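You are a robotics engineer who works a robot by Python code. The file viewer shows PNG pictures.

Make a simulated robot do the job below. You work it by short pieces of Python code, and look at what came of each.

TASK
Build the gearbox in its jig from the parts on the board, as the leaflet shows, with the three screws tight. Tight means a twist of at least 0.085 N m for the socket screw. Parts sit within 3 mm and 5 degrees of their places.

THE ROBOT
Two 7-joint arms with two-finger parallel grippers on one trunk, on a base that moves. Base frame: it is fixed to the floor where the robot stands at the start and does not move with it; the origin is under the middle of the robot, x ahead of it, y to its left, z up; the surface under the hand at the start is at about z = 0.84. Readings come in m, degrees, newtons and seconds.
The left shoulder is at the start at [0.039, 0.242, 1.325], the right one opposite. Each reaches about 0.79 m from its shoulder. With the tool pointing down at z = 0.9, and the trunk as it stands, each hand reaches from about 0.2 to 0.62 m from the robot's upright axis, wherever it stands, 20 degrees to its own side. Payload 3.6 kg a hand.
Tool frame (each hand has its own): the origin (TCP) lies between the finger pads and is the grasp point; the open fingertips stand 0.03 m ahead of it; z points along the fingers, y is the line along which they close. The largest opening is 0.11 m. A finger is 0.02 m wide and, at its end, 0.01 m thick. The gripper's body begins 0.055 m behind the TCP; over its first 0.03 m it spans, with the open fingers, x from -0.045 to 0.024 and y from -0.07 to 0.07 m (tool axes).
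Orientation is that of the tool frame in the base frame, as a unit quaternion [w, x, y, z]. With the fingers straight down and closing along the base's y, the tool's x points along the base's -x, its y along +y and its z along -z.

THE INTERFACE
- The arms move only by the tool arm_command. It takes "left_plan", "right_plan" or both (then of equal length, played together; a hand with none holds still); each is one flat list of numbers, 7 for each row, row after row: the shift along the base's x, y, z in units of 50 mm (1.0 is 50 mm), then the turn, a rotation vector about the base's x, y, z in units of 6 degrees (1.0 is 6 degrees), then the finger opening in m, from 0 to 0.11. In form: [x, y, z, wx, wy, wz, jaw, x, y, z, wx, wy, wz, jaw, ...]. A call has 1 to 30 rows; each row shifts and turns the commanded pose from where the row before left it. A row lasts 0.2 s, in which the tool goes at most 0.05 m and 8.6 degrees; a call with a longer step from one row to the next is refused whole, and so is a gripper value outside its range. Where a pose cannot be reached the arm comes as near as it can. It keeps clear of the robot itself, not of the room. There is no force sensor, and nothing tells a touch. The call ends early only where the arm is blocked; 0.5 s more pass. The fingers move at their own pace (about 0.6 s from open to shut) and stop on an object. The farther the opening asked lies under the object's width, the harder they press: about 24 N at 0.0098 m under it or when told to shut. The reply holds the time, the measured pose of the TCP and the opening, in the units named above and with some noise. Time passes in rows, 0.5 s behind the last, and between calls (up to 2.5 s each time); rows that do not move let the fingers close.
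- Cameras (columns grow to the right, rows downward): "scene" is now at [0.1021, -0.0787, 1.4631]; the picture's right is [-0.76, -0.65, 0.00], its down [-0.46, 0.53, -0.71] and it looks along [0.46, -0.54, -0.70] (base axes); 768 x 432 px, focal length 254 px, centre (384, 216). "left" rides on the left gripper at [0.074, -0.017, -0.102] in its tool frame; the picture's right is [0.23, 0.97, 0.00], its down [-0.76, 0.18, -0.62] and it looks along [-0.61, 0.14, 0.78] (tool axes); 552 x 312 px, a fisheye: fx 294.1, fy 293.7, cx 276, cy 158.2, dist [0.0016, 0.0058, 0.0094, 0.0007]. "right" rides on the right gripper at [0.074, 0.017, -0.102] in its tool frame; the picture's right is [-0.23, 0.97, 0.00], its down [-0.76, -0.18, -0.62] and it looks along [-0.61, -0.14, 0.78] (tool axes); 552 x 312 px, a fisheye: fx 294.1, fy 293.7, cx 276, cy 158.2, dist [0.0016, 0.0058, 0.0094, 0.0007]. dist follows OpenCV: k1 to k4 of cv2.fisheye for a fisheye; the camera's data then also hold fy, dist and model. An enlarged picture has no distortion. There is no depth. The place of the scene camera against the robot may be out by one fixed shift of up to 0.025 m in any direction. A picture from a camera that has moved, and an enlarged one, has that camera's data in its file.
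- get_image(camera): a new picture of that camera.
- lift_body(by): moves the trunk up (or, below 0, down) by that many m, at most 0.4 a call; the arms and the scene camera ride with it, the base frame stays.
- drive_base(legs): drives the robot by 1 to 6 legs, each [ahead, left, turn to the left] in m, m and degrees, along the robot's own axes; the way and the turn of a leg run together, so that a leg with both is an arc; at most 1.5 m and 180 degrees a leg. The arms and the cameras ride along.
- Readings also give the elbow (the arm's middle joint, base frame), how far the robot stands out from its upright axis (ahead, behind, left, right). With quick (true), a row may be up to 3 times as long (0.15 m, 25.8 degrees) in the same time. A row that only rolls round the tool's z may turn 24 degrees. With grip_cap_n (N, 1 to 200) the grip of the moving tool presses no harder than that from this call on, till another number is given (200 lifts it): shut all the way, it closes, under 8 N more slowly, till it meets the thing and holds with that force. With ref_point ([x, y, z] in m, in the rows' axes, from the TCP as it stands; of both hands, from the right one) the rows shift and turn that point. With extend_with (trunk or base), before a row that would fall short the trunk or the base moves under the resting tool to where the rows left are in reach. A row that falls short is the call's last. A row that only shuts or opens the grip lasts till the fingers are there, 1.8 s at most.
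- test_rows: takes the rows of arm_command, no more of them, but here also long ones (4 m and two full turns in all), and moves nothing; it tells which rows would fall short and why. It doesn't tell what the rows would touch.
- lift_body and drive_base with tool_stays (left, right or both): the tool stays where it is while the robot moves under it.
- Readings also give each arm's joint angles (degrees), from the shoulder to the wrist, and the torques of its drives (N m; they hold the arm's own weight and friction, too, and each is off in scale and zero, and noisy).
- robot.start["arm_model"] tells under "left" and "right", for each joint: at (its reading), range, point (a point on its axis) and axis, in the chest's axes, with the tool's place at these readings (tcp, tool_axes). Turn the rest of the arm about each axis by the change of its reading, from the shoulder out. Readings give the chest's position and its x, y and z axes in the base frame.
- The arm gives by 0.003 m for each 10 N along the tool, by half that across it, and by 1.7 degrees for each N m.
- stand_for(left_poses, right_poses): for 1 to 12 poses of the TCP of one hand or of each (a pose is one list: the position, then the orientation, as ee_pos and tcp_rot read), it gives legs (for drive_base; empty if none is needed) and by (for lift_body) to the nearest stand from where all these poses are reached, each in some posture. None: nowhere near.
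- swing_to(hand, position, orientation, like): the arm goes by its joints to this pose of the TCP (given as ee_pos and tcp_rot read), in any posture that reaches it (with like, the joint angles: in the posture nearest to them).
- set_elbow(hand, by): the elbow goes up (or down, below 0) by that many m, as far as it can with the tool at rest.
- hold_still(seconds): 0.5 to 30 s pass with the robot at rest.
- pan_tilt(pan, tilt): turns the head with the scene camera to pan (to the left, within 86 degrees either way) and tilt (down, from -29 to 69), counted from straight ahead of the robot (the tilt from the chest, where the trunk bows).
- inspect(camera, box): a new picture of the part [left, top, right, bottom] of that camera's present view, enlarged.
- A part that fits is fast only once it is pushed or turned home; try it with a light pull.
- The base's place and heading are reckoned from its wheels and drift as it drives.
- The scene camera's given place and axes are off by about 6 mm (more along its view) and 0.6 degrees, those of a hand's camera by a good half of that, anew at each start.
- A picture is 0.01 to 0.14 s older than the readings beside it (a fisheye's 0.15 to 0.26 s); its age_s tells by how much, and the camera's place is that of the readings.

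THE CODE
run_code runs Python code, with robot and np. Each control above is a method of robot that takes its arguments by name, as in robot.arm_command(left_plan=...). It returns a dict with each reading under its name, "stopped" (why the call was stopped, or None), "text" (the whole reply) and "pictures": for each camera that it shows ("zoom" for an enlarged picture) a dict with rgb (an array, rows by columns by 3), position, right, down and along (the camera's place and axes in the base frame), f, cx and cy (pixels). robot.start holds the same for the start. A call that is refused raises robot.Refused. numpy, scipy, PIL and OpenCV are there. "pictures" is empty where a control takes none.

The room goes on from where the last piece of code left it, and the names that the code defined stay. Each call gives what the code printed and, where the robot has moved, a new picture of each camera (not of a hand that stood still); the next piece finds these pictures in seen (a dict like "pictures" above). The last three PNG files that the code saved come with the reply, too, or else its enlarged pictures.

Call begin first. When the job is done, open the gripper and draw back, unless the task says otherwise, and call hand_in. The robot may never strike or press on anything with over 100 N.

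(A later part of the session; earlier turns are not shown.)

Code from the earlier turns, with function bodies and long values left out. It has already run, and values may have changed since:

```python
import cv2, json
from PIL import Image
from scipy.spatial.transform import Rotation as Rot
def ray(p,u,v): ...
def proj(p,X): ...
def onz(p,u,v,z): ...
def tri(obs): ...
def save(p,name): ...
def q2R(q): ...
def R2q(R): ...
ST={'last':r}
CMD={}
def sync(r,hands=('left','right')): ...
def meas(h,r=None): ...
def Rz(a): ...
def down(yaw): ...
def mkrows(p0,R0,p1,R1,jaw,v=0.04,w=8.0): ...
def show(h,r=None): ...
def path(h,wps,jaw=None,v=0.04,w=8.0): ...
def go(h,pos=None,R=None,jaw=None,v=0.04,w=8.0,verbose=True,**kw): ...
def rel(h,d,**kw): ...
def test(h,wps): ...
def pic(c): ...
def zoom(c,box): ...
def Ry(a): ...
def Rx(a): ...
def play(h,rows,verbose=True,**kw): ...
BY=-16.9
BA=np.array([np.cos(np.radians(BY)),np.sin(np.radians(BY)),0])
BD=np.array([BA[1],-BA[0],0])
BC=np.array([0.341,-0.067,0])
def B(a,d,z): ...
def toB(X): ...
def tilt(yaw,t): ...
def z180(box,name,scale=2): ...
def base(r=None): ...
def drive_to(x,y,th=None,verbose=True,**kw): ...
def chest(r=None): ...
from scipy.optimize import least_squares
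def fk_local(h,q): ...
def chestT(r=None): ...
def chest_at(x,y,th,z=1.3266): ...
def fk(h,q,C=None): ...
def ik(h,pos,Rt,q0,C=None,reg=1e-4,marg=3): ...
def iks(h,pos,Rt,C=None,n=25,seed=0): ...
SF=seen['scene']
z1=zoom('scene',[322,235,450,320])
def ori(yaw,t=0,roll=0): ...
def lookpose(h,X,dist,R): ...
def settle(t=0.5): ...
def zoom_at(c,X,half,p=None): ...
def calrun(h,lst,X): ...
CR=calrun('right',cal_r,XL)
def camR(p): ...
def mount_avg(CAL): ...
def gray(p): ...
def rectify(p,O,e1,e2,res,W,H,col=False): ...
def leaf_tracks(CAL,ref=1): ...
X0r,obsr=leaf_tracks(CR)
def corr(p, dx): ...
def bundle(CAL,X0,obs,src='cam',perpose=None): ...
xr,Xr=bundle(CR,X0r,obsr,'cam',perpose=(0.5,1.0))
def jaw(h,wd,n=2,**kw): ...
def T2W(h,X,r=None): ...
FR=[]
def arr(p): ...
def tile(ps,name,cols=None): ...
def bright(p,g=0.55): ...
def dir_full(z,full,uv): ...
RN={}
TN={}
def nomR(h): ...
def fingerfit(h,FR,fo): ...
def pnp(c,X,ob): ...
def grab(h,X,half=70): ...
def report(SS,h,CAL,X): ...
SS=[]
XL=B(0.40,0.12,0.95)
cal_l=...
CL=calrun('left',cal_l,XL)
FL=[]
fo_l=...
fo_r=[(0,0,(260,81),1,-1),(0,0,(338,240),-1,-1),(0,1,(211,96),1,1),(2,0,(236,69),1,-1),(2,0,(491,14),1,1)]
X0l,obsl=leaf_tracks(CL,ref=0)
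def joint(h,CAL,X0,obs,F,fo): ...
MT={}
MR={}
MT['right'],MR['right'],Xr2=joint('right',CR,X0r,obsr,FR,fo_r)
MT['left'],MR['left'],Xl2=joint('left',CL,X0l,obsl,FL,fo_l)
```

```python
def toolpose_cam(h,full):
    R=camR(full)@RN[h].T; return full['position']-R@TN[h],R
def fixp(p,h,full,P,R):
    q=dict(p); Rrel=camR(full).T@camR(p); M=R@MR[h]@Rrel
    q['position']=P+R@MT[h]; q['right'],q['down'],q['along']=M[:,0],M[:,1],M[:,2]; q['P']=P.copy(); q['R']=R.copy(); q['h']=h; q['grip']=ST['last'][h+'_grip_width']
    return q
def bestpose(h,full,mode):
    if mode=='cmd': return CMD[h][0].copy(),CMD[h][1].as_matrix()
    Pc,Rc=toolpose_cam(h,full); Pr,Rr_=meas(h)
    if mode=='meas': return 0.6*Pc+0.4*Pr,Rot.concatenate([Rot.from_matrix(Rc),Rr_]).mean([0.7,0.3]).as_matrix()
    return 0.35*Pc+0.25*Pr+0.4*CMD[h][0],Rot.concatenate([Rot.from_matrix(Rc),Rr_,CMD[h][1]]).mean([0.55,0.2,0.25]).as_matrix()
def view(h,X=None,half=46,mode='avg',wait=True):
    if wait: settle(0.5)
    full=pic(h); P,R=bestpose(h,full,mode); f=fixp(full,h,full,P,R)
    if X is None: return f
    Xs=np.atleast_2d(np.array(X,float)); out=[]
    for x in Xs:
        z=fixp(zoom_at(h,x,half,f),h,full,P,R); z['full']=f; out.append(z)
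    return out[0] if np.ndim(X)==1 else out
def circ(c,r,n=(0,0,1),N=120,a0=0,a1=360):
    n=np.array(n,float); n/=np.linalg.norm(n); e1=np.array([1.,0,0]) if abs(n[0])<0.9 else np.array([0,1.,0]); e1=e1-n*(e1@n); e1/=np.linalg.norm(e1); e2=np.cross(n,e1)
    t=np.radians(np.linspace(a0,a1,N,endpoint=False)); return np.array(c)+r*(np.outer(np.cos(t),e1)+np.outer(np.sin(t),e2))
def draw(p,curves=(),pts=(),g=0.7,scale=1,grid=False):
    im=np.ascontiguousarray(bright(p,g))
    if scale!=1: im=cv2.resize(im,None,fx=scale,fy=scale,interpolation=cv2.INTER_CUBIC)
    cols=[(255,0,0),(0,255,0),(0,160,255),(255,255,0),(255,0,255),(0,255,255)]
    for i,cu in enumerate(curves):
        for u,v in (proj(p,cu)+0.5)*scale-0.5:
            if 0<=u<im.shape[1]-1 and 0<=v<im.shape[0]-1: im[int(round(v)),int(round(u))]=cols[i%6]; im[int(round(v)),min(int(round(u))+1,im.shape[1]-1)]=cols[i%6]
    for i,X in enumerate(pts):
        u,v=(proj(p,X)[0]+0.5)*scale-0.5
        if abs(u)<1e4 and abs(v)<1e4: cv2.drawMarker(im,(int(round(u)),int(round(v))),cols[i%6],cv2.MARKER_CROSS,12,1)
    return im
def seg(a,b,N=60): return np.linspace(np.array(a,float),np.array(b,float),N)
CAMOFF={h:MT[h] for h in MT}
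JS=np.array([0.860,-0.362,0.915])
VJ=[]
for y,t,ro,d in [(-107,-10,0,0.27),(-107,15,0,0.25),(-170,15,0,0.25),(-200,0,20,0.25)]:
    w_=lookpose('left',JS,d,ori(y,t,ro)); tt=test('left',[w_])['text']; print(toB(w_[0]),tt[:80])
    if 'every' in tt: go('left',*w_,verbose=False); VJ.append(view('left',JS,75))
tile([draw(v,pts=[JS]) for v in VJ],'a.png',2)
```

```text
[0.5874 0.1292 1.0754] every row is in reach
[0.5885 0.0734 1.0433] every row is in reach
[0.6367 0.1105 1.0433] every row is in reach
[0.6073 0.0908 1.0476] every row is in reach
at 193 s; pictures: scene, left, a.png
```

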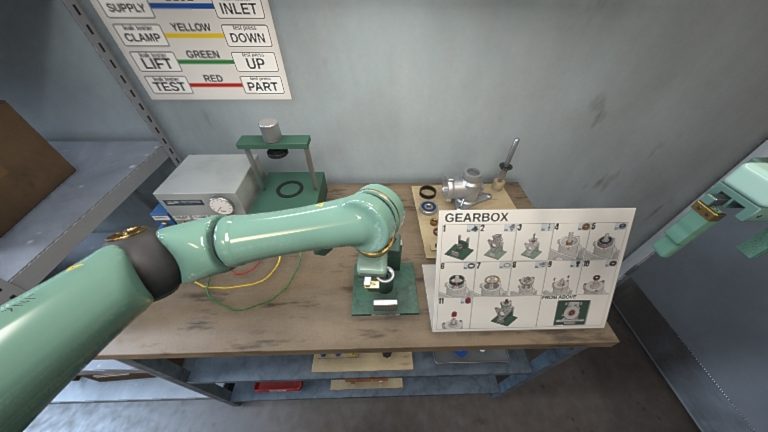

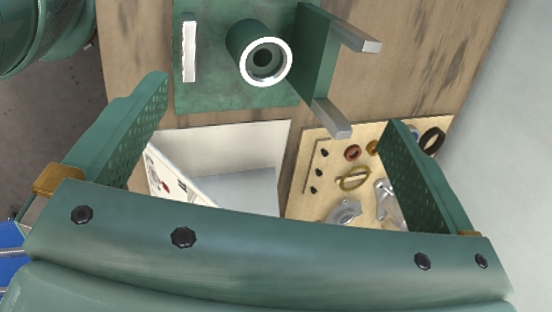

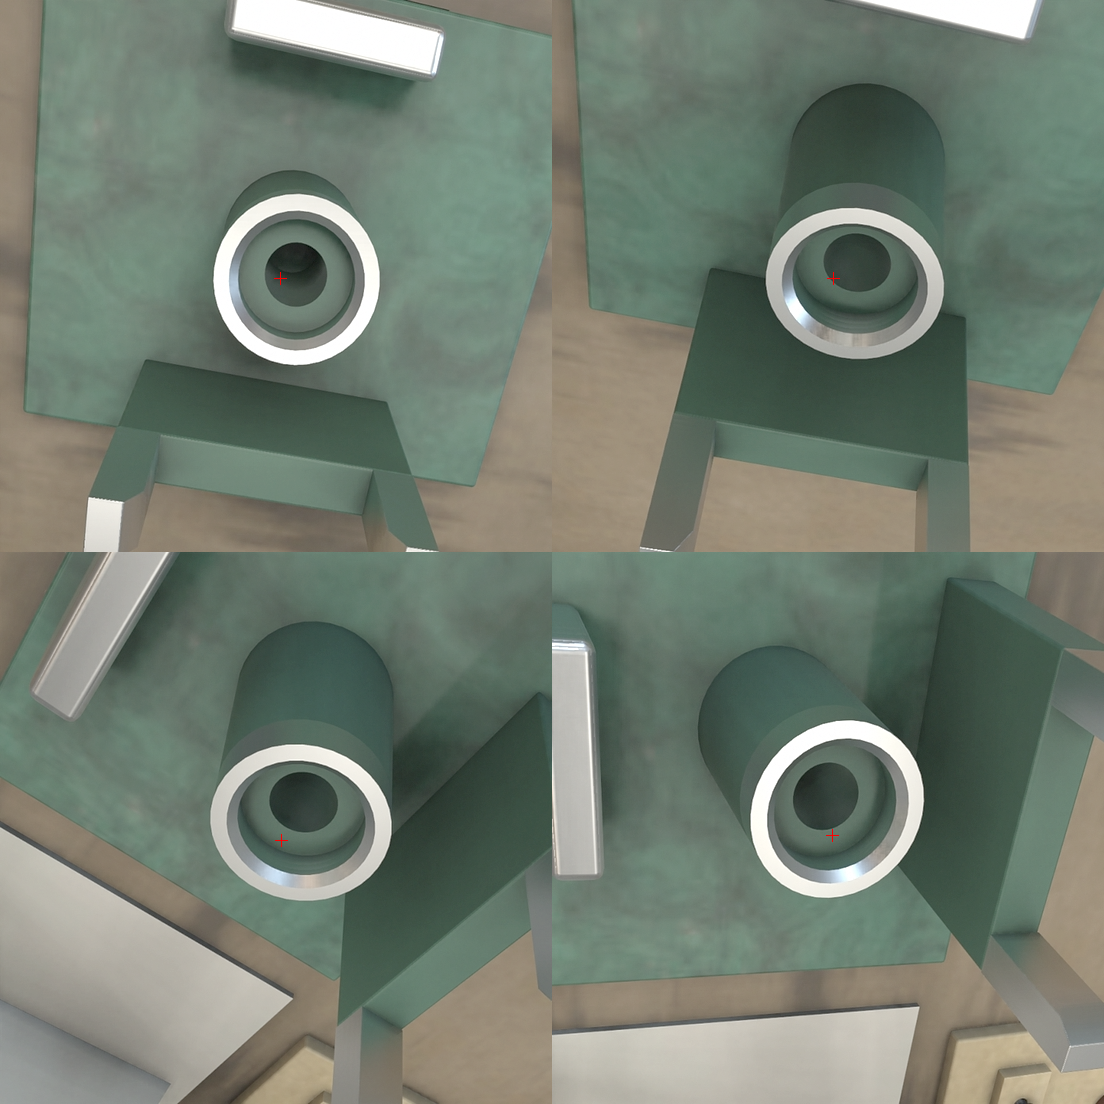

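```python
from scipy.ndimage import map_coordinates, gaussian_filter
def prep(p):
    if '_f' not in p: p['_f']=gaussian_filter(np.sqrt(arr(p).astype(np.float32)/255.),(0.8,0.8,0))
    return p['_f']
def edges(p,X,Xo,srch,pol=0,thr=0.004):
    # X: model points, Xo: points just outside; returns found pixel, normal, weight
    f=prep(p); uv=proj(p,X); t=np.gradient(uv,axis=0); n=np.c_[t[:,1],-t[:,0]]; n/=np.linalg.norm(n,axis=1)[:,None]+1e-12
    n*=np.sign(np.sum(n*(proj(p,Xo)-uv),axis=1))[:,None]
    s=np.arange(-srch-1,srch+1.01,0.25); S=uv[:,None,:]+n[:,None,:]*s[None,:,None]
    pr=np.stack([map_coordinates(f[...,c],[S[...,1],S[...,0]],order=1,mode='nearest') for c in range(3)],-1)
    d=(pr[:,4:]-pr[:,:-4]); s2=s[2:-2]
    if np.ndim(pol)==1: g=d@np.array(pol,float)
    else: g=np.linalg.norm(d,axis=2)/1.73 if pol==0 else pol*d.mean(2)
    g=g*np.exp(-0.25*(s2/srch)**2)
    k=np.argmax(g,1); gm=g[np.arange(len(k)),k]; ok=(gm>thr)&(k>1)&(k<len(s2)-2)
    H,W=f.shape[:2]; ok&=(uv[:,0]>2)&(uv[:,0]<W-3)&(uv[:,1]>2)&(uv[:,1]<H-3)
    kk=np.clip(k,2,len(s2)-3); ii=np.arange(len(k)); a,b,c=g[ii,kk-2],g[ii,kk],g[ii,kk+2]; off=np.clip(0.5*(a-c)/(a-2*b+c-1e-12),-1,1)*0.5
    return uv+n*(s2[kk]+off)[:,None],n,ok,gm
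def fitc(ps,c,r,free='xyzr',pol=0,srch=(10,5,3,2),arcs=None,n=(0,0,1),verbose=True,N=120):
    ps=ps if isinstance(ps,list) else [ps]; x=np.r_[np.array(c,float),r]; idx=['xyzr'.index(k) for k in free]
    arcs=arcs or [[(0,360)]]*len(ps)
    def pts(x,ar,dr=0): return [circ(x[:3],x[3]+dr,n,max(6,int(N*(a1-a0)/360)),a0,a1) for a0,a1 in ar]
    for s_ in srch:
        E=[]
        for p,ar in zip(ps,arcs):
            e=[edges(p,A,Bo,s_,pol) for A,Bo in zip(pts(x,ar),pts(x,ar,0.0005))]; E.append([np.concatenate([k[j] for k in e]) for j in range(4)])
        def f(y,ret=False):
            xx=x.copy(); xx[idx]+=y*1e-3; o=[np.sum((proj(p,np.concatenate(pts(xx,ar)))-e[0])*e[1],1)[e[2]] for p,ar,e in zip(ps,arcs,E)]
            return o if ret else np.concatenate(o)
        s=least_squares(f,np.zeros(len(idx)),loss='cauchy',f_scale=max(0.5,s_/5)); res=f(s.x,True); x[idx]+=s.x*1e-3
    if verbose: print('circle',np.round(x[:3],5),'dia mm',round(x[3]*2000,2),'med px',[round(float(np.median(np.abs(o))),2) for o in res],'n',[len(o) for o in res])
    return x[:3],x[3]
c0,_=tri([(VJ[0],297,279),(VJ[1],303,283),(VJ[2],301,270),(VJ[3],285,257)]); print(c0,_)
JS,rj=fitc(VJ,c0,0.0205,pol=-1)
for v in VJ: fitc(v,JS,rj,free='xyz',pol=-1,srch=(5,3,2))
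fitc(VJ,JS,0.0165,free='r',pol=1)
cf,rf=fitc(VJ,JS-[0,0,0.009],0.008,free='zr',pol=1)
fitc(VJ,JS-[0,0,0.003],0.0138,free='zr',pol=0,srch=(4,3,2))
pts={'forkL low':[(0,146,360),(1,159,268)],'forkR low':[(0,387,402),(1,413,318),(2,541,141),(3,395,27)],'forkL top':[(0,119,426),(1,123,413),(2,346,339),(3,436,411)],'forkR top':[(0,411,474),(1,417,461),(3,511,97)],
'inL':[(0,161,436),(1,163,421),(3,441,385)],'inR':[(0,374,470),(1,377,457)],'plateBL':[(0,24,411),(1,39,307),(2,337,428),(3,394,409)],'plateBR':[(0,474,486),(1,501,393)],'stopL':[(0,226,36),(2,73,170),(3,52,328)],'stopR':[(0,437,81),(1,478,42),(3,44,92)],'prongL':[(0,88,497),(1,88,547),(3,511,520)]}
JP={}
for k,o in pts.items():
    X,e=tri([(VJ[i],u,v) for i,u,v in o]); JP[k]=X; print(k,X,np.round((toB(X)-toB(JS))*1000,1),e)
```

```text
[ 0.8651 -0.3646  0.9127] [1.49, 0.6, 0.72, 0.25]
circle [ 0.8652 -0.3653  0.915 ] dia mm 45.76 med px [1.17, 0.16, 0.13, 1.11] n [28, 120, 120, 67]
circle [ 0.8643 -0.3636  0.9153] dia mm 45.76 med px [0.09] n [120]
circle [ 0.8652 -0.3655  0.9147] dia mm 45.76 med px [0.08] n [120]
circle [ 0.8655 -0.3652  0.9153] dia mm 45.76 med px [0.07] n [120]
circle [ 0.8649 -0.3645  0.915 ] dia mm 45.76 med px [0.07] n [120]
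circle [ 0.8652 -0.3653  0.915 ] dia mm 37.42 med px [1.18, 0.18, 0.16, 1.07] n [48, 106, 112, 56]
circle [ 0.8652 -0.3653  0.9041] dia mm 17.79 med px [1.06, 0.14, 0.12, 1.17] n [34, 120, 120, 64]
circle [ 0.8652 -0.3653  0.9098] dia mm 28.43 med px [0.7, 0.58, 0.5, 0.56] n [71, 101, 82, 91]
forkL low [ 0.8113 -0.3976  0.8574] [-42.3  46.6 -57.6] [0.62, 0.62]
forkR low [ 0.8944 -0.4217  0.8549] [ 44.3  45.5 -60.1] [1.15, 0.45, 1.37, 0.65]
forkL top [ 0.8128 -0.4021  0.9056] [-39.4  50.5  -9.4] [5.84, 11.65, 28.0, 11.78]
forkR top [ 0.8945 -0.4206  0.9233] [44.  44.4  8.3] [0.95, 0.66, 0.57]
inL [ 0.8225 -0.4013  0.9251] [-30.4  46.9  10.2] [0.41, 0.38, 0.41]
inR [ 0.883  -0.4171  0.9248] [32.1 44.4  9.8] [0.39, 0.39]
plateBL [ 0.7641 -0.4151  0.8525] [-82.3  77.1 -62.5] [1.68, 0.68, 1.24, 0.55]
plateBR [ 0.9264 -0.4564  0.8552] [ 85.   69.4 -59.8] [0.48, 0.48]
stopL [ 0.8507 -0.3038  0.8875] [-31.8 -54.6 -27.5] [0.6, 0.71, 0.7]
stopR [ 0.9077 -0.3186  0.8897] [ 27.1 -57.  -25.3] [0.66, 0.41, 0.86]
prongL [ 0.8108 -0.3983  0.973 ] [-42.5  47.4  58. ] [1.08, 0.63, 0.54]
at 193 s; pictures: none, as the robot has not moved
```

```python
def setB(c,yaw):
    global BC,BY,BA,BD
    BC=np.array([c[0],c[1],0.]); BY=yaw; BA=np.array([np.cos(np.radians(BY)),np.sin(np.radians(BY)),0]); BD=np.array([BA[1],-BA[0],0])
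print('scene socket',onz(z1,378.5,198,0.915),'hand',JS)
off=JS-onz(z1,378.5,198,0.915); print(off)
setB(B(0.034,0.0005,0)+off,-15.8)
JB=toB(JS); JYAW=-14.6-BY; print('jig in bench',JB,JYAW,'base',toB([*base()[:2],0]))
print('wall floor',[toB(onz(SF,*uv,0)+off) for uv in [(622,274),(660,330),(720,410),(640,275),(768,390)]])
print('door frame',[toB(onz(SF,*uv,0)+off) for uv in [(612,285),(735,432)]])
r=go('left',B(0.78,0.0,1.25),down(-107))
r=robot.pan_tilt(pan=-50,tilt=45); sync(r)
```

```text
scene socket [ 0.8553 -0.3711  0.915 ] hand [ 0.8652 -0.3653  0.915 ]
[ 0.0099  0.0058 -0.    ]
jig in bench [0.5437 0.1514 0.915 ] 1.200000000000001 base [ 0.5512 -0.3248  0.    ]
wall floor [array([-1.0543,  0.6904, -0.    ]), array([-1.0198,  0.3264, -0.    ]), array([-1.012 , -0.0364, -0.    ]), array([-1.1687,  0.6803, -0.    ]), array([-1.3201,  0.0349, -0.    ])]
door frame [array([-0.934 ,  0.6114, -0.    ]), array([-1.0037, -0.1144, -0.    ])]
left t=195.9 pos=[ 1.1349 -0.2828  1.2513] err_mm=[1.1 1.1 1.3] rot_err=[ 0.32 -0.05  0.01] grip=0.1098 q=[110.5, 61.0, -87.4, 131.3, 150.4, -121.1, 113.5] stop=None
at 197 s; pictures: scene, left
```

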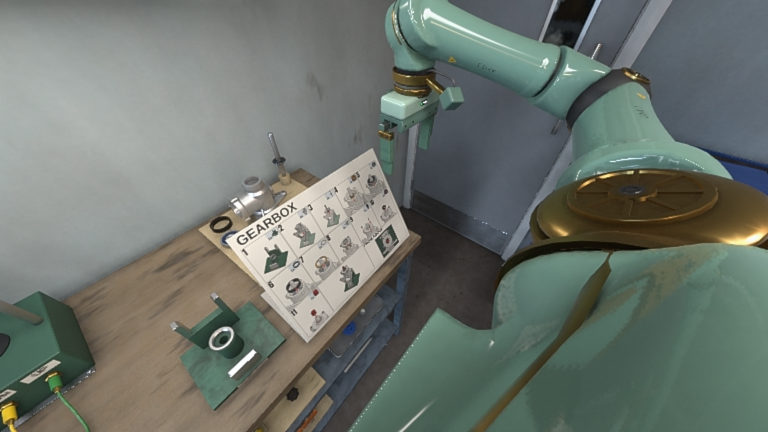

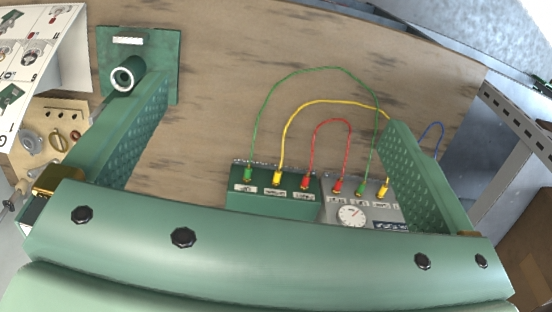

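```python
def RL(a,l,z):
    b=base(); return np.array([b[0],b[1],0])+Rz(b[2]).apply([a,l,z])
def rori(yaw,t=0,ro=0): return ori(base()[2]+yaw,t,ro)
def bori(yaw,t=0,ro=0): return ori(BY+yaw,t,ro)
def safe(h,wps,**kw):
    tt=test(h,wps)['text']
    if 'every row' not in tt: print('NOT IN REACH',tt); ST['fail']=True; return None
    return play(h,path(h,wps,kw.pop('jaw',None),kw.pop('v',0.04),kw.pop('w',8.0)),**kw)
r=safe('right',[(RL(0.27,-0.36,1.15),rori(0))])
r=safe('right',[(RL(0.24,-0.34,1.02),rori(0))])
r=safe('left',[(RL(0.27,0.36,1.24),rori(0))])
print(ST['last']['text'])
r=robot.pan_tilt(pan=0,tilt=45); sync(r)
```

```text
right t=199.0 pos=[ 0.5791 -0.058   1.1494] err_mm=[ 1.   1.8 -0.6] rot_err=[-0.2   0.28 -0.2 ] grip=0.1103 q=[52.8, 92.3, -50.3, 140.8, 124.9, -107.8, 83.8] stop=None
right t=200.3 pos=[ 0.6102 -0.0339  1.0186] err_mm=[ 4.1  3.2 -1.4] rot_err=[-0.14  0.18  0.05] grip=0.1103 q=[36.1, 86.9, -65.9, 141.6, 86.9, -86.5, 83.9] stop=None
left t=201.6 pos=[ 1.2642 -0.2741  1.2421] err_mm=[-1.3 -0.2  2.1] rot_err=[0.28 0.2  0.31] grip=0.1098 q=[111.0, 88.7, -86.3, 136.0, 155.1, -132.2, 98.0] stop=None
time: 201.6
left_ee_pos: [1.2642, -0.2741, 1.2421]
left_tcp_rot: [-0.003, 0.804, 0.595, 0.0]
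left_grip_width: 0.1098
left_joint angles: [111.0, 88.7, -86.3, 136.0, 155.1, -132.2, 98.0]
left_joint torques: [6.06, -3.25, 5.1, -0.93, 0.17, 0.02, 0.13]
left_elbow: [1.5066, -0.1372, 1.3503]
right_ee_pos: [0.6105, -0.0341, 1.0185]
right_tcp_rot: [0.0, 0.805, 0.593, -0.002]
right_grip_width: 0.1103
right_joint angles: [36.1, 87.0, -65.8, 141.6, 87.0, -86.5, 83.9]
right_joint torques: [5.3, 7.98, 4.6, 2.21, 0.07, 0.01, 0.0]
right_elbow: [0.4511, 0.1883, 1.3109]
left joints allow a turn about the tool's z of: [270.0, -70.0]
trunk travel left (down, up): [-0.45, 0.313]
robot x, y, heading: [1.002, 0.0909, -107.3]
stands out: [0.326, 0.32, 0.618, 0.618]
chest position: [0.9947, 0.0765, 1.339]
chest axes: [[-0.2938, -0.9547, -0.0468], [0.9558, -0.2941, 0.0005], [-0.0142, -0.0446, 0.9989]]
head pan, tilt: [-50.0, 45.0]
at 203 s; pictures: scene, right, left
```

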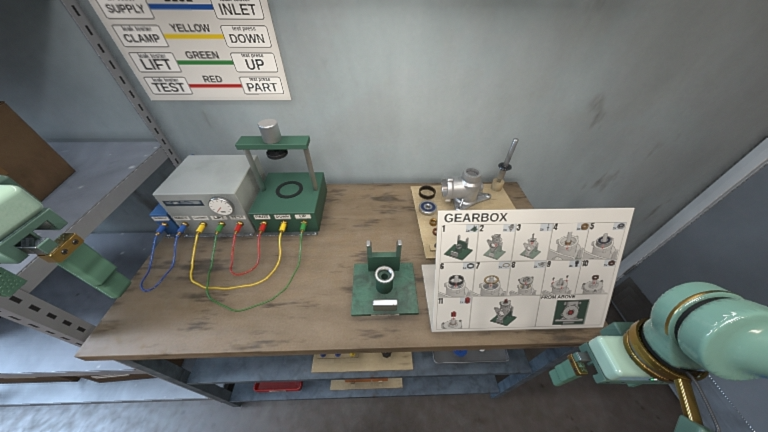

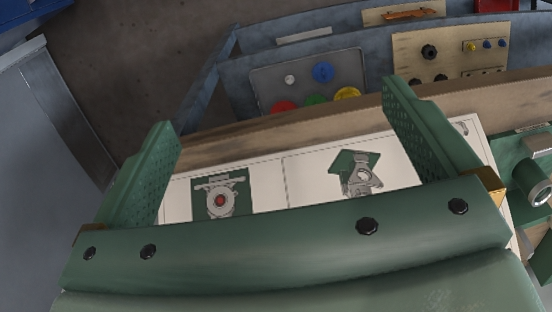

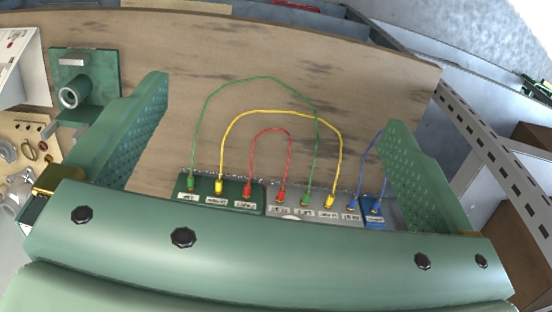

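```python
r=robot.set_elbow(hand='right',by=-0.2); sync(r); print(r['right_elbow'],r['right_joint angles'],r['stands out'],r['stopped'])
r=safe('right',[(RL(0.25,-0.25,1.02),rori(0))])
r=robot.set_elbow(hand='right',by=-0.2); sync(r); print(r['right_elbow'],r['right_joint angles'],r['stands out'],r['stopped'])
r=settle(); sync(r)
REF={}
def mkref(name,box=None,zbench=0.845):
    p=pic('scene'); z=zoom('scene',box)
    REF[name]=dict(p=z,box=box,BC=BC.copy(),BY=BY,base=toB([*base()[:2],0]),head=base()[2]-BY,pt=ST['last']['head pan, tilt']); return z
z=mkref('F',[140,130,660,422])
```

```text
[0.5706, 0.2347, 1.1116] [-16.1, 41.8, 8.2, 141.7, 110.2, -151.5, 93.3] [0.325, 0.32, 0.619, 0.529] None
right t=206.9 pos=[ 0.6876 -0.0699  1.018 ] err_mm=[-1.5  3.5 -2. ] rot_err=[ 0.23 -0.12 -0.11] grip=0.1103 q=[8.4, 50.6, -28.8, 143.0, 105.4, -141.7, 113.8] stop=None
[0.5589, 0.1636, 1.0951] [2.2, 41.2, -19.7, 142.9, 117.3, -162.6, 123.3] [0.325, 0.32, 0.619, 0.513] None
at 208 s; pictures: scene, right, 436_zoom.png
```

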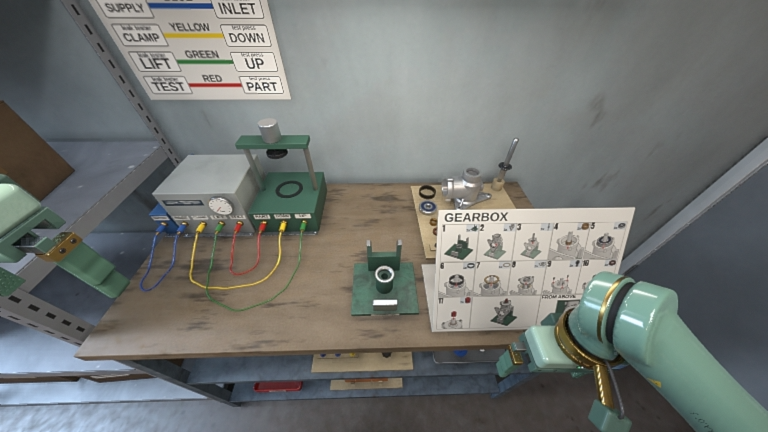

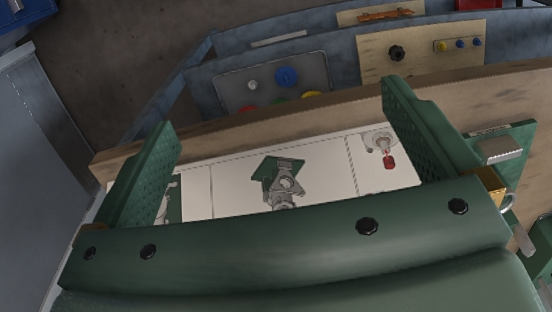

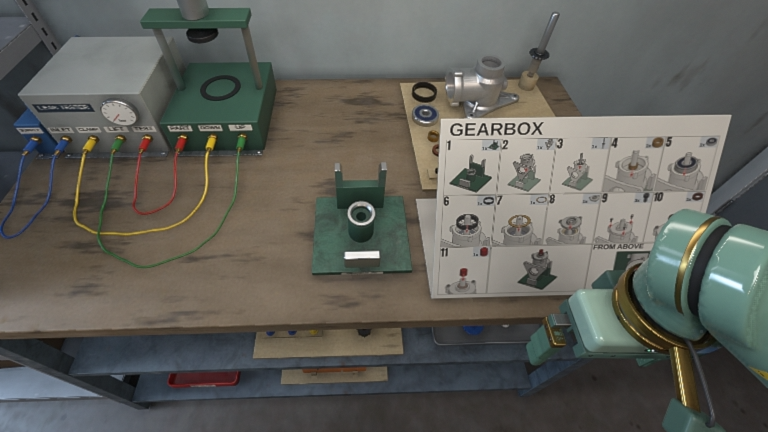

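```python
SOFF=Rz(-base()[2]).apply(off)
def sfix(p):
    q=dict(p); q['position']=np.array(p['position'])+Rz(base()[2]).apply(SOFF); return q
def dirB(v): return np.array([v@BA,v@BD,v[2]])
def Bdir(v): return BA*v[0]+BD*v[1]+np.array([0,0,v[2]])
def Bs(X):
    X=np.atleast_2d(X); return BC+X[:,:1]*BA+X[:,1:2]*BD+X[:,2:3]*np.array([0,0,1.])
n=np.array([0.2271,0.8359,0.4997]); n/=np.linalg.norm(n); e1=np.cross([0,0,1.],n); e1/=np.linalg.norm(e1); e2=np.cross(e1,n)
c=Xr2.mean(0); zl=sfix(zoom('scene',[410,200,650,335]))
def onplane(p,u,v,c,n):
    o,d=ray(p,u,v); return o+d*((c-o)@n)/(d@n)
sp=sfix(SF)
LC=[toB(onplane(sp,*uv,c,n)) for uv in [(439,209),(636,208),(437,331),(606,327)]]; print(np.array(LC))
res=0.0007; W,H=640,420; O=B(*LC[0])
if e1@BA>0: e1=-e1
if e2[2]>0: e2=-e2
SIFT=cv2.SIFT_create(3000,contrastThreshold=0.02)
MAPS={}
def mkmap(name,p,O,e1,e2,res,W,H,mask=None):
    im,m=rectify(p,O,e1,e2,res,W,H); m=cv2.erode(m.astype(np.uint8),np.ones((9,9),np.uint8))
    if mask is not None: m&=mask
    k,d=SIFT.detectAndCompute(im,m); MAPS[name]=dict(O=toB(O),e1=dirB(e1),e2=dirB(e2),res=res,W=W,H=H,k=np.float32([a.pt for a in k]),d=d,im=im); return im
im=mkmap('leaf',zl,O,e1,e2,res,W,H); Image.fromarray(im).save('a.png')
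def matchmap(name,p,pad=80):
    M=MAPS[name]; O=B(*M['O']); e1=Bdir(M['e1']); e2=Bdir(M['e2']); res=M['res']; O2=O-pad*res*(e1+e2)
    im,m=rectify(p,O2,e1,e2,res,M['W']+2*pad,M['H']+2*pad); k,d=SIFT.detectAndCompute(im,cv2.erode(m.astype(np.uint8),np.ones((9,9),np.uint8)))
    mm=cv2.BFMatcher().knnMatch(M['d'],d,k=2); g=[a for a,b in mm if a.distance<0.8*b.distance]
    A=M['k'][[a.queryIdx for a in g]]; Q=np.float32([k[a.trainIdx].pt for a in g])
    Hm,inl=cv2.findHomography(A,Q,cv2.RANSAC,2.0); inl=inl[:,0]>0; A=A[inl]; Q=Q[inl]
    return M['O']+A[:,:1]*res*M['e1']+A[:,1:]*res*M['e2'],proj(p,O2+Q[:,:1]*res*e1+Q[:,1:]*res*e2)
def solveB(obs,apply=True,minn=15):
    n=sum(len(o[1]) for o in obs)
    if n<minn: print('reloc failed',n); return False
    c=np.concatenate([Bs(o[1]) for o in obs]).mean(0)
    def f(x): return np.concatenate([(proj(p,Rz(x[2]).apply(Bs(X)-c)+c+[x[0]*1e-3,x[1]*1e-3,0])-uv).ravel() for p,X,uv in obs])
    s=least_squares(f,np.zeros(3),loss='soft_l1'); x=s.x
    print('reloc n',n,'shift mm',np.round(dirB(np.r_[x[:2],0])[:2],1),'yaw',round(x[2],2),'med px',round(float(np.median(np.abs(s.fun))),2))
    if apply: setB(Rz(x[2]).apply(BC-c)+c+[x[0]*1e-3,x[1]*1e-3,0],BY+x[2])
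    return True
def baseB():
    b=base(); return np.r_[toB([b[0],b[1],0])[:2],(b[2]-BY+180)%360-180]
def headto(X):
    b=base(); d=Rz(-b[2]).apply(np.array(X)-np.array([b[0],b[1],1.46])); pan=np.degrees(np.arctan2(d[1],d[0])); t=np.degrees(np.arctan2(-d[2],np.hypot(d[0],d[1])))-3
    r=robot.pan_tilt(pan=float(np.clip(pan,-60,60)),tilt=float(np.clip(t,0,66))); ST['last']=r
def reloc_leaf():
    X=B(0.25,0.11,0.955); p=sfix(pic('scene')); z=sfix(zoom_at('scene',X,135,p)); XB,uv=matchmap('leaf',z); ok=solveB([(z,XB,uv)]); print('base in bench',baseB()); return ok
reloc_leaf()
def driveB(a,d,th=-90,**kw):
    X=B(a,d,0); r=drive_to(X[0],X[1],BY+th,verbose=False,**kw); return not r['stopped']
ok=driveB(0.45,-0.44) and driveB(-0.10,-0.46)
headto(B(0.2,0.1,0.95)); settle(); reloc_leaf()
```

```text
[[0.4304 0.1843 1.1075]
 [0.0074 0.185  1.101 ]
 [0.4216 0.0341 0.8469]
 [0.0069 0.036  0.8427]]
reloc n 813 shift mm [0.  0.1] yaw -0.01 med px 0.11
base in bench [  0.5511  -0.3249 -91.494 ]
reloc n 534 shift mm [1.8 9.4] yaw 0.2 med px 0.68
base in bench [ -0.0984  -0.4671 -90.6979]
at 217 s; pictures: scene, right, left, a.png
```

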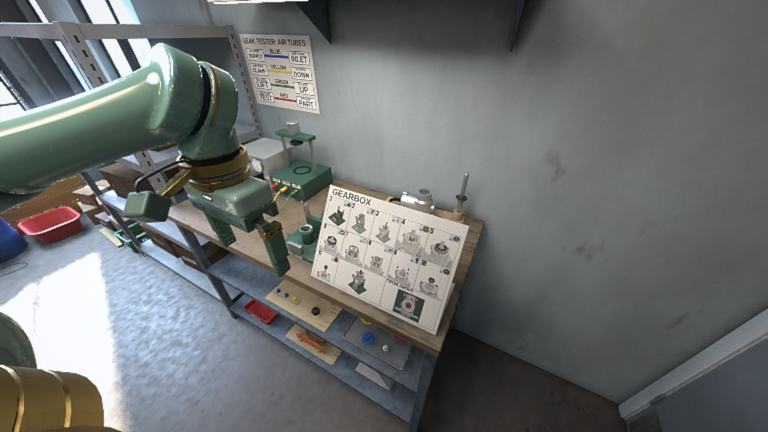

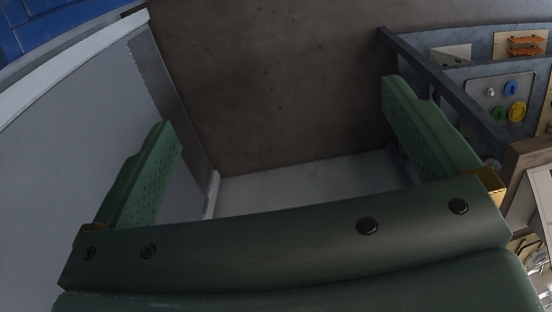

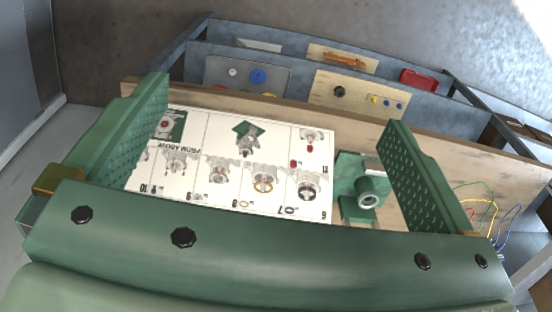

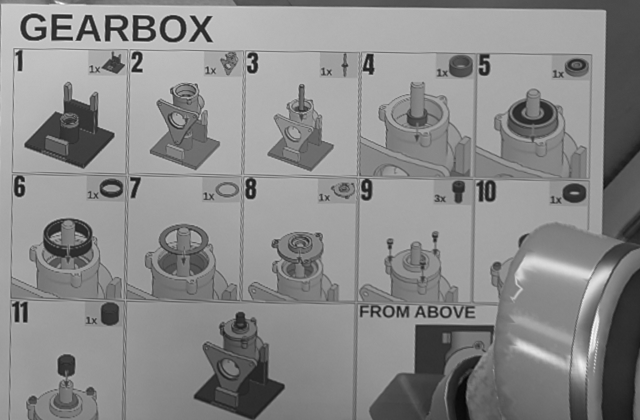

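```python
p=sfix(seen['scene'])
print('wall base',toB(onz(p,455,330,0)),toB(onz(p,618,404,0)))
for uv in [(512,50),(329,42),(240,33),(320,113)]: print(uv,toB(onplane(p,*uv,B(0,0.63,0),BD)))
ok=driveB(-0.28,-0.158) and driveB(-0.315,0.0) and driveB(-0.315,0.18)
print(ok,baseB())
headto(B(0.22,0.42,0.87))
```

```text
wall base [-0.0251  0.6153  0.    ] [-0.8413  0.6129  0.    ]
(512, 50) [0.0463 0.63   1.4478]
(329, 42) [0.7281 0.63   1.4596]
(240, 33) [1.2457 0.63   1.4884]
(320, 113) [0.8264 0.63   1.1783]
True [ -0.3169   0.1792 -89.3979]
at 227 s; pictures: scene, right, left
```

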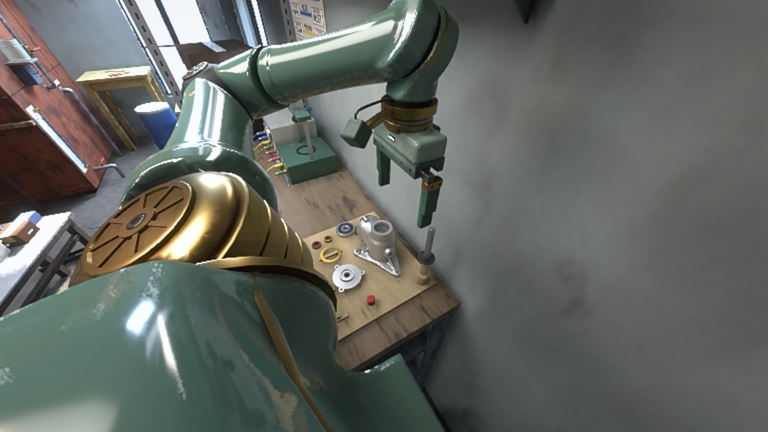

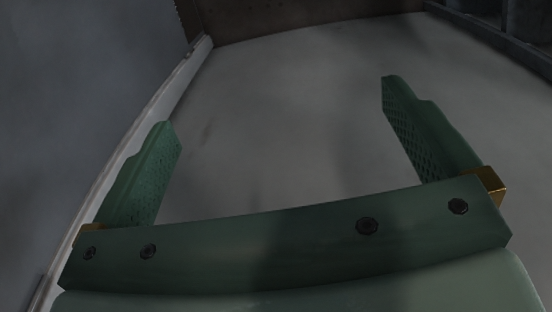

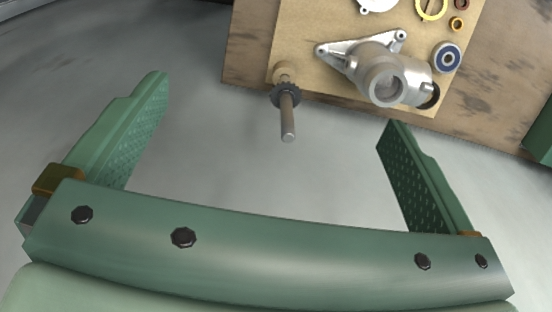

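```python
def toBs(X):
    X=np.atleast_2d(X)-BC; return np.c_[X@BA,X@BD,X[:,2]]
def armspheres(h,q=None,C=None):
    q=ST['last'][h+'_joint angles'] if q is None else q
    p,R,pts=fk(h,q,C); S=[]
    for a,b,r in [(pts[1],pts[3],0.06),(pts[3],pts[5],0.05),(pts[5],p-R[:,2]*0.11,0.052)]:
        S+=[np.r_[x,r] for x in np.linspace(a,b,10)]
    for x,r in [((0,0.05,-0.08),0.035),((0,-0.05,-0.08),0.035),((-0.02,0,-0.08),0.035),((0.09,0.017*(1 if h=='right' else -1),-0.115),0.03),((0,0.055,0),0.02),((0,-0.055,0),0.02)]:
        S.append(np.r_[p+R@np.array(x),r])
    return np.array(S)
def clear(h,q=None,C=None):
    S=armspheres(h,q,C); X=toBs(S[:,:3]); r=S[:,3]
    u=np.array([0.15,0.26]); Lu=np.linalg.norm(u); u/=Lu; t=np.clip((X[:,1]-0.035)*u[0]+(X[:,2]-0.845)*u[1],0,Lu)
    near=np.c_[np.clip(X[:,0],0.005,0.432),0.035+t*u[0],0.845+t*u[1]]
    dl=np.linalg.norm(X-near,axis=1)-r; dw=0.613-X[:,1]-r
    return dict(leaf=round(float(dl.min()),3),il=int(dl.argmin()),wall=round(float(dw.min()),3),iw=int(dw.argmin()),elbow=np.round(X[10],2))
print(clear('left'))
VB=[]
for X,y,t,ro,d in [(B(0.24,0.42,0.86),-90,-15,0,0.36),(B(0.24,0.42,0.86),-10,0,0,0.36)]:
    w_=lookpose('left',X,d,bori(y,t,ro)); print(toB(w_[0]))
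    r=safe('left',[w_],verbose=True)
    if r: print(clear('left')); VB.append(view('left',X,115))
tile([draw(v) for v in VB],'a.png',2)
```

```text
{'leaf': 0.177, 'il': 2, 'wall': 0.108, 'iw': 32, 'elbow': array([0.24, 0.25, 1.35])}
[0.2405 0.4219 1.1093]
left t=228.8 pos=[ 0.4995 -0.552   1.11  ] err_mm=[-0.5  0.9  0.7] rot_err=[-0.16  0.    0.19] grip=0.1098 q=[101.7, 101.5, -104.8, 106.3, 131.1, -123.9, 48.3] stop=None
{'leaf': 0.157, 'il': 9, 'wall': 0.09, 'iw': 20, 'elbow': array([0.24, 0.18, 1.32])}
[0.1784 0.4086 1.1013]
left t=232.1 pos=[ 0.4437 -0.5239  1.1011] err_mm=[-0.1 -0.5 -0.2] rot_err=[-0.03 -0.11 -0.05] grip=0.1098 q=[97.4, 112.2, -102.0, 127.0, 115.9, -102.6, 127.0] stop=None
{'leaf': 0.15, 'il': 34, 'wall': 0.12, 'iw': 31, 'elbow': array([0.22, 0.12, 1.32])}
at 233 s; pictures: scene, left, a.png
```

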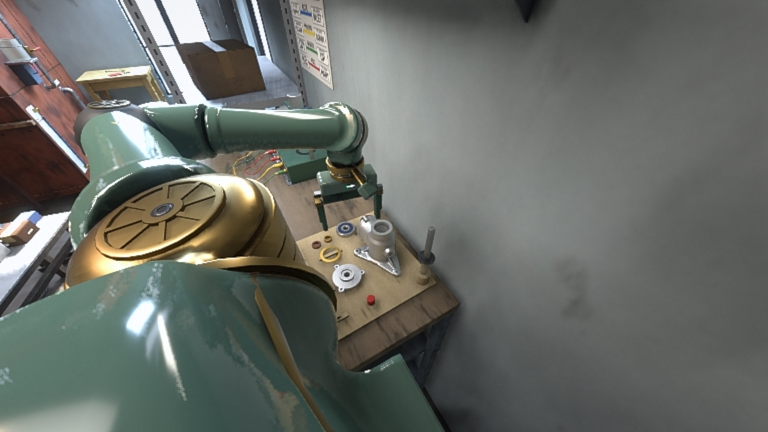

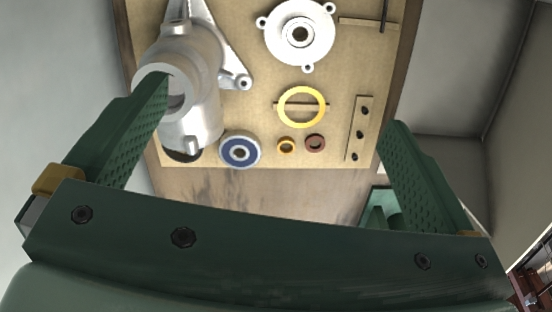

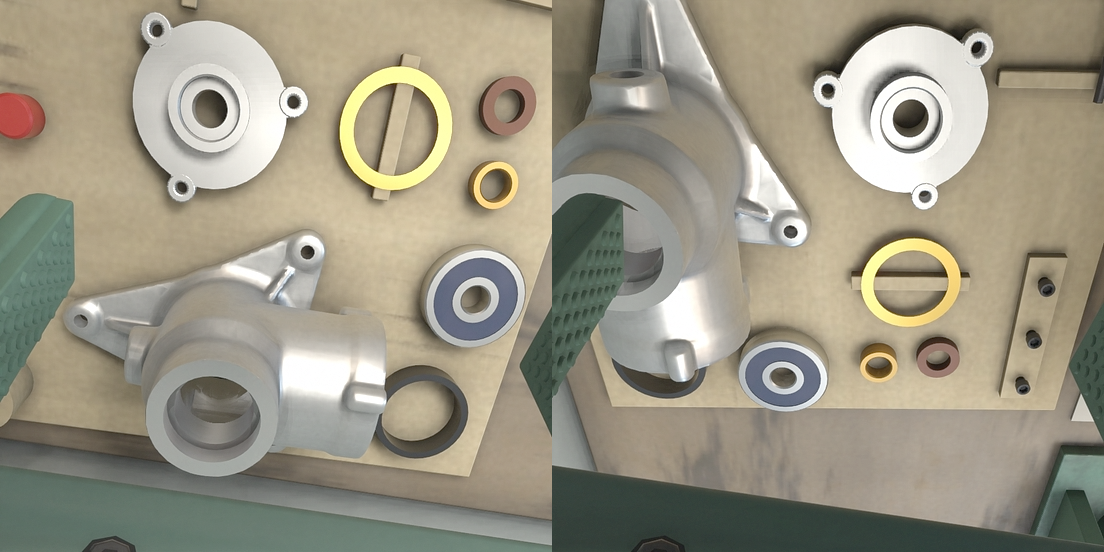

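```python
o={'cover':[(209,107),(358,117)],'shim':[(396,128),(359,282)],'seal':[(509,106),(387,356)],'spacer':[(495,186),(327,362)],'bearing':[(476,298),(232,378)],'fl1':[(307,251),(239,231)],'lug1':[(293,102),(373,196)],'lug2':[(156,28),(427,47)],'lug3':[(181,188),(276,90)]}
PB={}
for k,v in o.items():
    X,e=tri([(VB[0],*v[0]),(VB[1],*v[1])]); PB[k]=toB(X); print(k,PB[k],e)
for X,y,t,ro,d,half in [(B(0.24,0.51,0.92),-90,-8,0,0.27,85),(B(0.24,0.51,0.92),-90,25,0,0.27,85),(B(0.24,0.51,0.92),-150,0,0,0.27,85),(B(0.12,0.36,0.86),-60,-15,0,0.33,110)]:
    w_=lookpose('left',X,d,bori(y,t,ro)); print(toB(w_[0]))
    q,e=ik('left',w_[0],w_[1],ST['last']['left_joint angles']); cl=clear('left',q); print(e,cl)
    if cl['leaf']<0.03 or cl['wall']<0.025: continue
    r=safe('left',[w_],verbose=True)
    if r: VB.append(view('left',X,half))
tile([draw(v,g=0.9) for v in VB[2:]],'a.png',2)
```

```text
cover [0.1921 0.3821 0.8664] [0.29, 0.29]
shim [0.2948 0.3698 0.8529] [0.08, 0.08]
seal [0.3561 0.3436 0.8478] [0.79, 0.79]
spacer [0.3625 0.3863 0.8493] [1.03, 1.03]
bearing [0.3681 0.4521 0.8642] [0.11, 0.11]
fl1 [0.2593 0.4454 0.863 ] [0.22, 0.22]
lug1 [0.2348 0.3694 0.8625] [0.35, 0.35]
lug2 [0.1598 0.3515 0.8604] [0.17, 0.17]
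lug3 [0.1825 0.4255 0.8623] [0.47, 0.47]
[0.245  0.5022 1.0802]
7.958054481430746e-06 {'leaf': 0.17, 'il': 5, 'wall': 0.032, 'iw': 20, 'elbow': array([0.24, 0.25, 1.33])}
left t=235.3 pos=[ 0.4823 -0.6338  1.079 ] err_mm=[-0.5 -2.4 -1.2] rot_err=[-0.22  0.06 -0.04] grip=0.1098 q=[97.7, 89.6, -106.7, 94.1, 122.3, -103.9, 36.9] stop=None
[0.245  0.4162 1.0501]
1.236623270555188e-05 {'leaf': 0.072, 'il': 33, 'wall': 0.177, 'iw': 34, 'elbow': array([0.2 , 0.07, 1.31])}
left t=237.3 pos=[ 0.5059 -0.5496  1.0489] err_mm=[ 0.  -1.  -1.2] rot_err=[-0.09 -0.25  0.17] grip=0.1098 q=[105.1, 126.4, -116.9, 118.5, 94.7, -63.1, 11.3] stop=None
[0.2685 0.4993 1.0775]
8.754269061151029e-06 {'leaf': 0.159, 'il': 9, 'wall': 0.035, 'iw': 30, 'elbow': array([0.24, 0.22, 1.32])}
left t=240.0 pos=[ 0.5043 -0.6365  1.0778] err_mm=[-1.9 -1.5  0.3] rot_err=[ 0.31  0.27 -0.15] grip=0.1098 q=[98.1, 94.6, -106.8, 94.4, 117.3, -94.3, -32.0] stop=None
[0.1243 0.3635 1.0795]
1.3067551716811194e-05 {'leaf': 0.133, 'il': 34, 'wall': 0.155, 'iw': 20, 'elbow': array([0.23, 0.14, 1.35])}
left t=243.4 pos=[ 0.4042 -0.4643  1.0789] err_mm=[ 0.4  1.1 -0.6] rot_err=[-0.39 -0.31 -0.01] grip=0.1098 q=[90.8, 109.9, -104.5, 131.4, 124.1, -105.0, 83.9] stop=None
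at 244 s; pictures: scene, left, a.png
```

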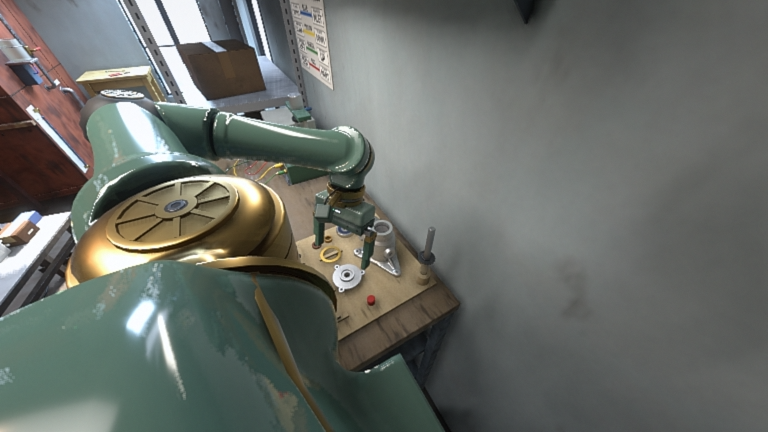

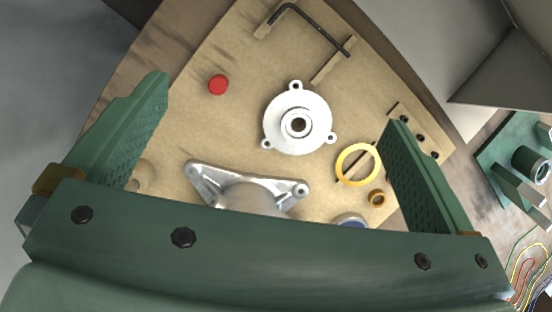

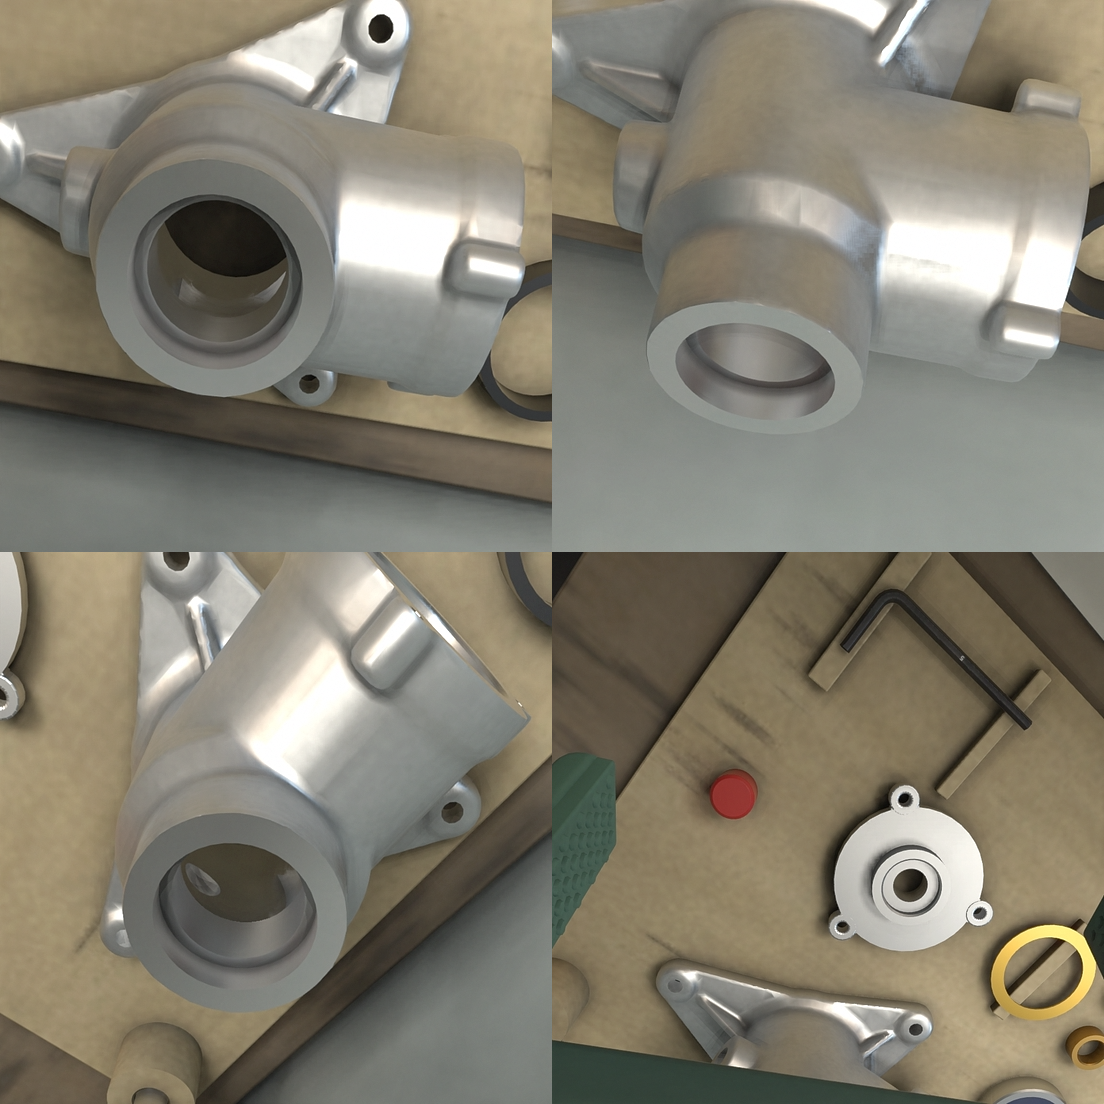

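```python
c0,e=tri([(VB[2],216,277),(VB[3],204,367),(VB[4],235,360),(VB[0],213,411)]); print(toB(c0),e)
cn,rn=fitc([VB[2],VB[3],VB[4],VB[0]],c0,0.030); print('neck',toB(cn))
fitc([VB[2],VB[3],VB[4],VB[0]],cn,0.020,free='r')
f1,e=tri([(VB[0],307,251),(VB[1],239,231),(VB[2],380,29),(VB[5],364,478)]); print('f1',toB(f1),e)
f2,e=tri([(VB[2],309,384),(VB[4],453,261)]); print('f2',toB(f2),e)
f3,e=tri([(VB[0],82,319),(VB[5],123,433),(VB[4],124,387)]); print('f3',toB(f3),e)
m=(f1+f2)/2; print('axis yaw (bench)',np.degrees(np.arctan2(*(m-f3)[1::-1]))-BY, np.degrees(np.arctan2(*(f1-f2)[1::-1]))-BY-90, np.linalg.norm(f1-f2),np.linalg.norm(m-f3),toB(m)-toB(cn))
cc,rc=fitc([VB[0],VB[1],VB[5]],B(*PB['cover'])-[0,0,0.006],0.0365,pol=-1); print('cover',toB(cc))
cb,rb=fitc([VB[0],VB[1]],B(*PB['bearing']),0.0275); print('bearing',toB(cb))
cs,rs=fitc([VB[0],VB[1],VB[5]],B(*PB['shim']),0.028,pol=[1,1,-1.5]) ; cs,rs=fitc([VB[0],VB[1],VB[5]],B(*PB['shim']),0.028,pol=-1); print('shim',toB(cs))
print('board z',[ (toB(X),e) for X,e in [tri([(VB[0],469,476),(VB[1],59,408)])]])
```

```text
[0.2223 0.5089 0.9665] [0.5, 0.94, 1.18, 1.24]
circle [ 0.4588 -0.6332  0.9693] dia mm 60.55 med px [0.8, 0.22, 0.22, 0.88] n [113, 120, 118, 114]
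neck [0.2224 0.5104 0.9693]
circle [ 0.4588 -0.6332  0.9693] dia mm 44.64 med px [1.09, 0.26, 0.19, 1.24] n [112, 114, 108, 119]
f1 [0.2593 0.4452 0.864 ] [0.24, 0.48, 0.19, 0.35]
f2 [0.2644 0.5736 0.8617] [0.48, 0.48]
f3 [0.1343 0.5135 0.863 ] [0.57, 0.23, 0.43]
axis yaw (bench) 1.8211610044424429 2.290114560797022 0.12854217695911074 0.12760899367635217 [ 0.0394 -0.001  -0.1065]
circle [ 0.4644 -0.5018  0.8618] dia mm 81.4 med px [0.44, 0.15, 0.37] n [111, 111, 113]
cover [0.1925 0.3823 0.8618]
circle [ 0.6145 -0.6174  0.8642] dia mm 52.79 med px [0.18, 0.26] n [120, 120]
bearing [0.3681 0.4533 0.8642]
circle [ 0.5651 -0.518   0.8574] dia mm 46.76 med px [0.3, 0.17, 0.28] n [120, 120, 120]
circle [ 0.5653 -0.518   0.8576] dia mm 63.16 med px [0.19, 0.1, 0.46] n [120, 120, 107]
shim [0.294  0.3708 0.8576]
board z [(array([0.4133, 0.5845, 0.8509]), [0.21, 0.21])]
at 244 s; pictures: none, as the robot has not moved
```

```python
hx=Rz(BY+2.0).apply([1,0,0]); hy=np.cross([0,0,1],hx); HC=np.array([cn[0],cn[1],0.903])
def HH_(x,y=0,z=0): return HC+hx*x+hy*y+np.array([0,0,z])
for nm,obs in {'lugtop end':[(2,521,268),(3,503,342),(4,414,62)]}.items():
    X,e=tri([(VB[i],u,v) for i,u,v in obs]); print(nm,(X-HC)@hx,(X-HC)@hy,(X-HC)[2],e)
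cv=[circ(HH_(0.089),0.0405,hx,200),circ(HH_(-0.052),0.0155,hx,100),circ(HC,0.039,(0,0,1),200),circ(HH_(0.05),0.038,hx,200),circ(HH_(0,0,0.045),0.0303,(0,0,1),150)]
tile([draw(VB[i],cv,g=0.9) for i in (2,3,4,1)],'a.png',2)
```

```text
lugtop end 0.08291973583258365 0.013470389037099904 0.046036926385158106 [1.34, 0.19, 1.19]
at 244 s; pictures: a.png
```

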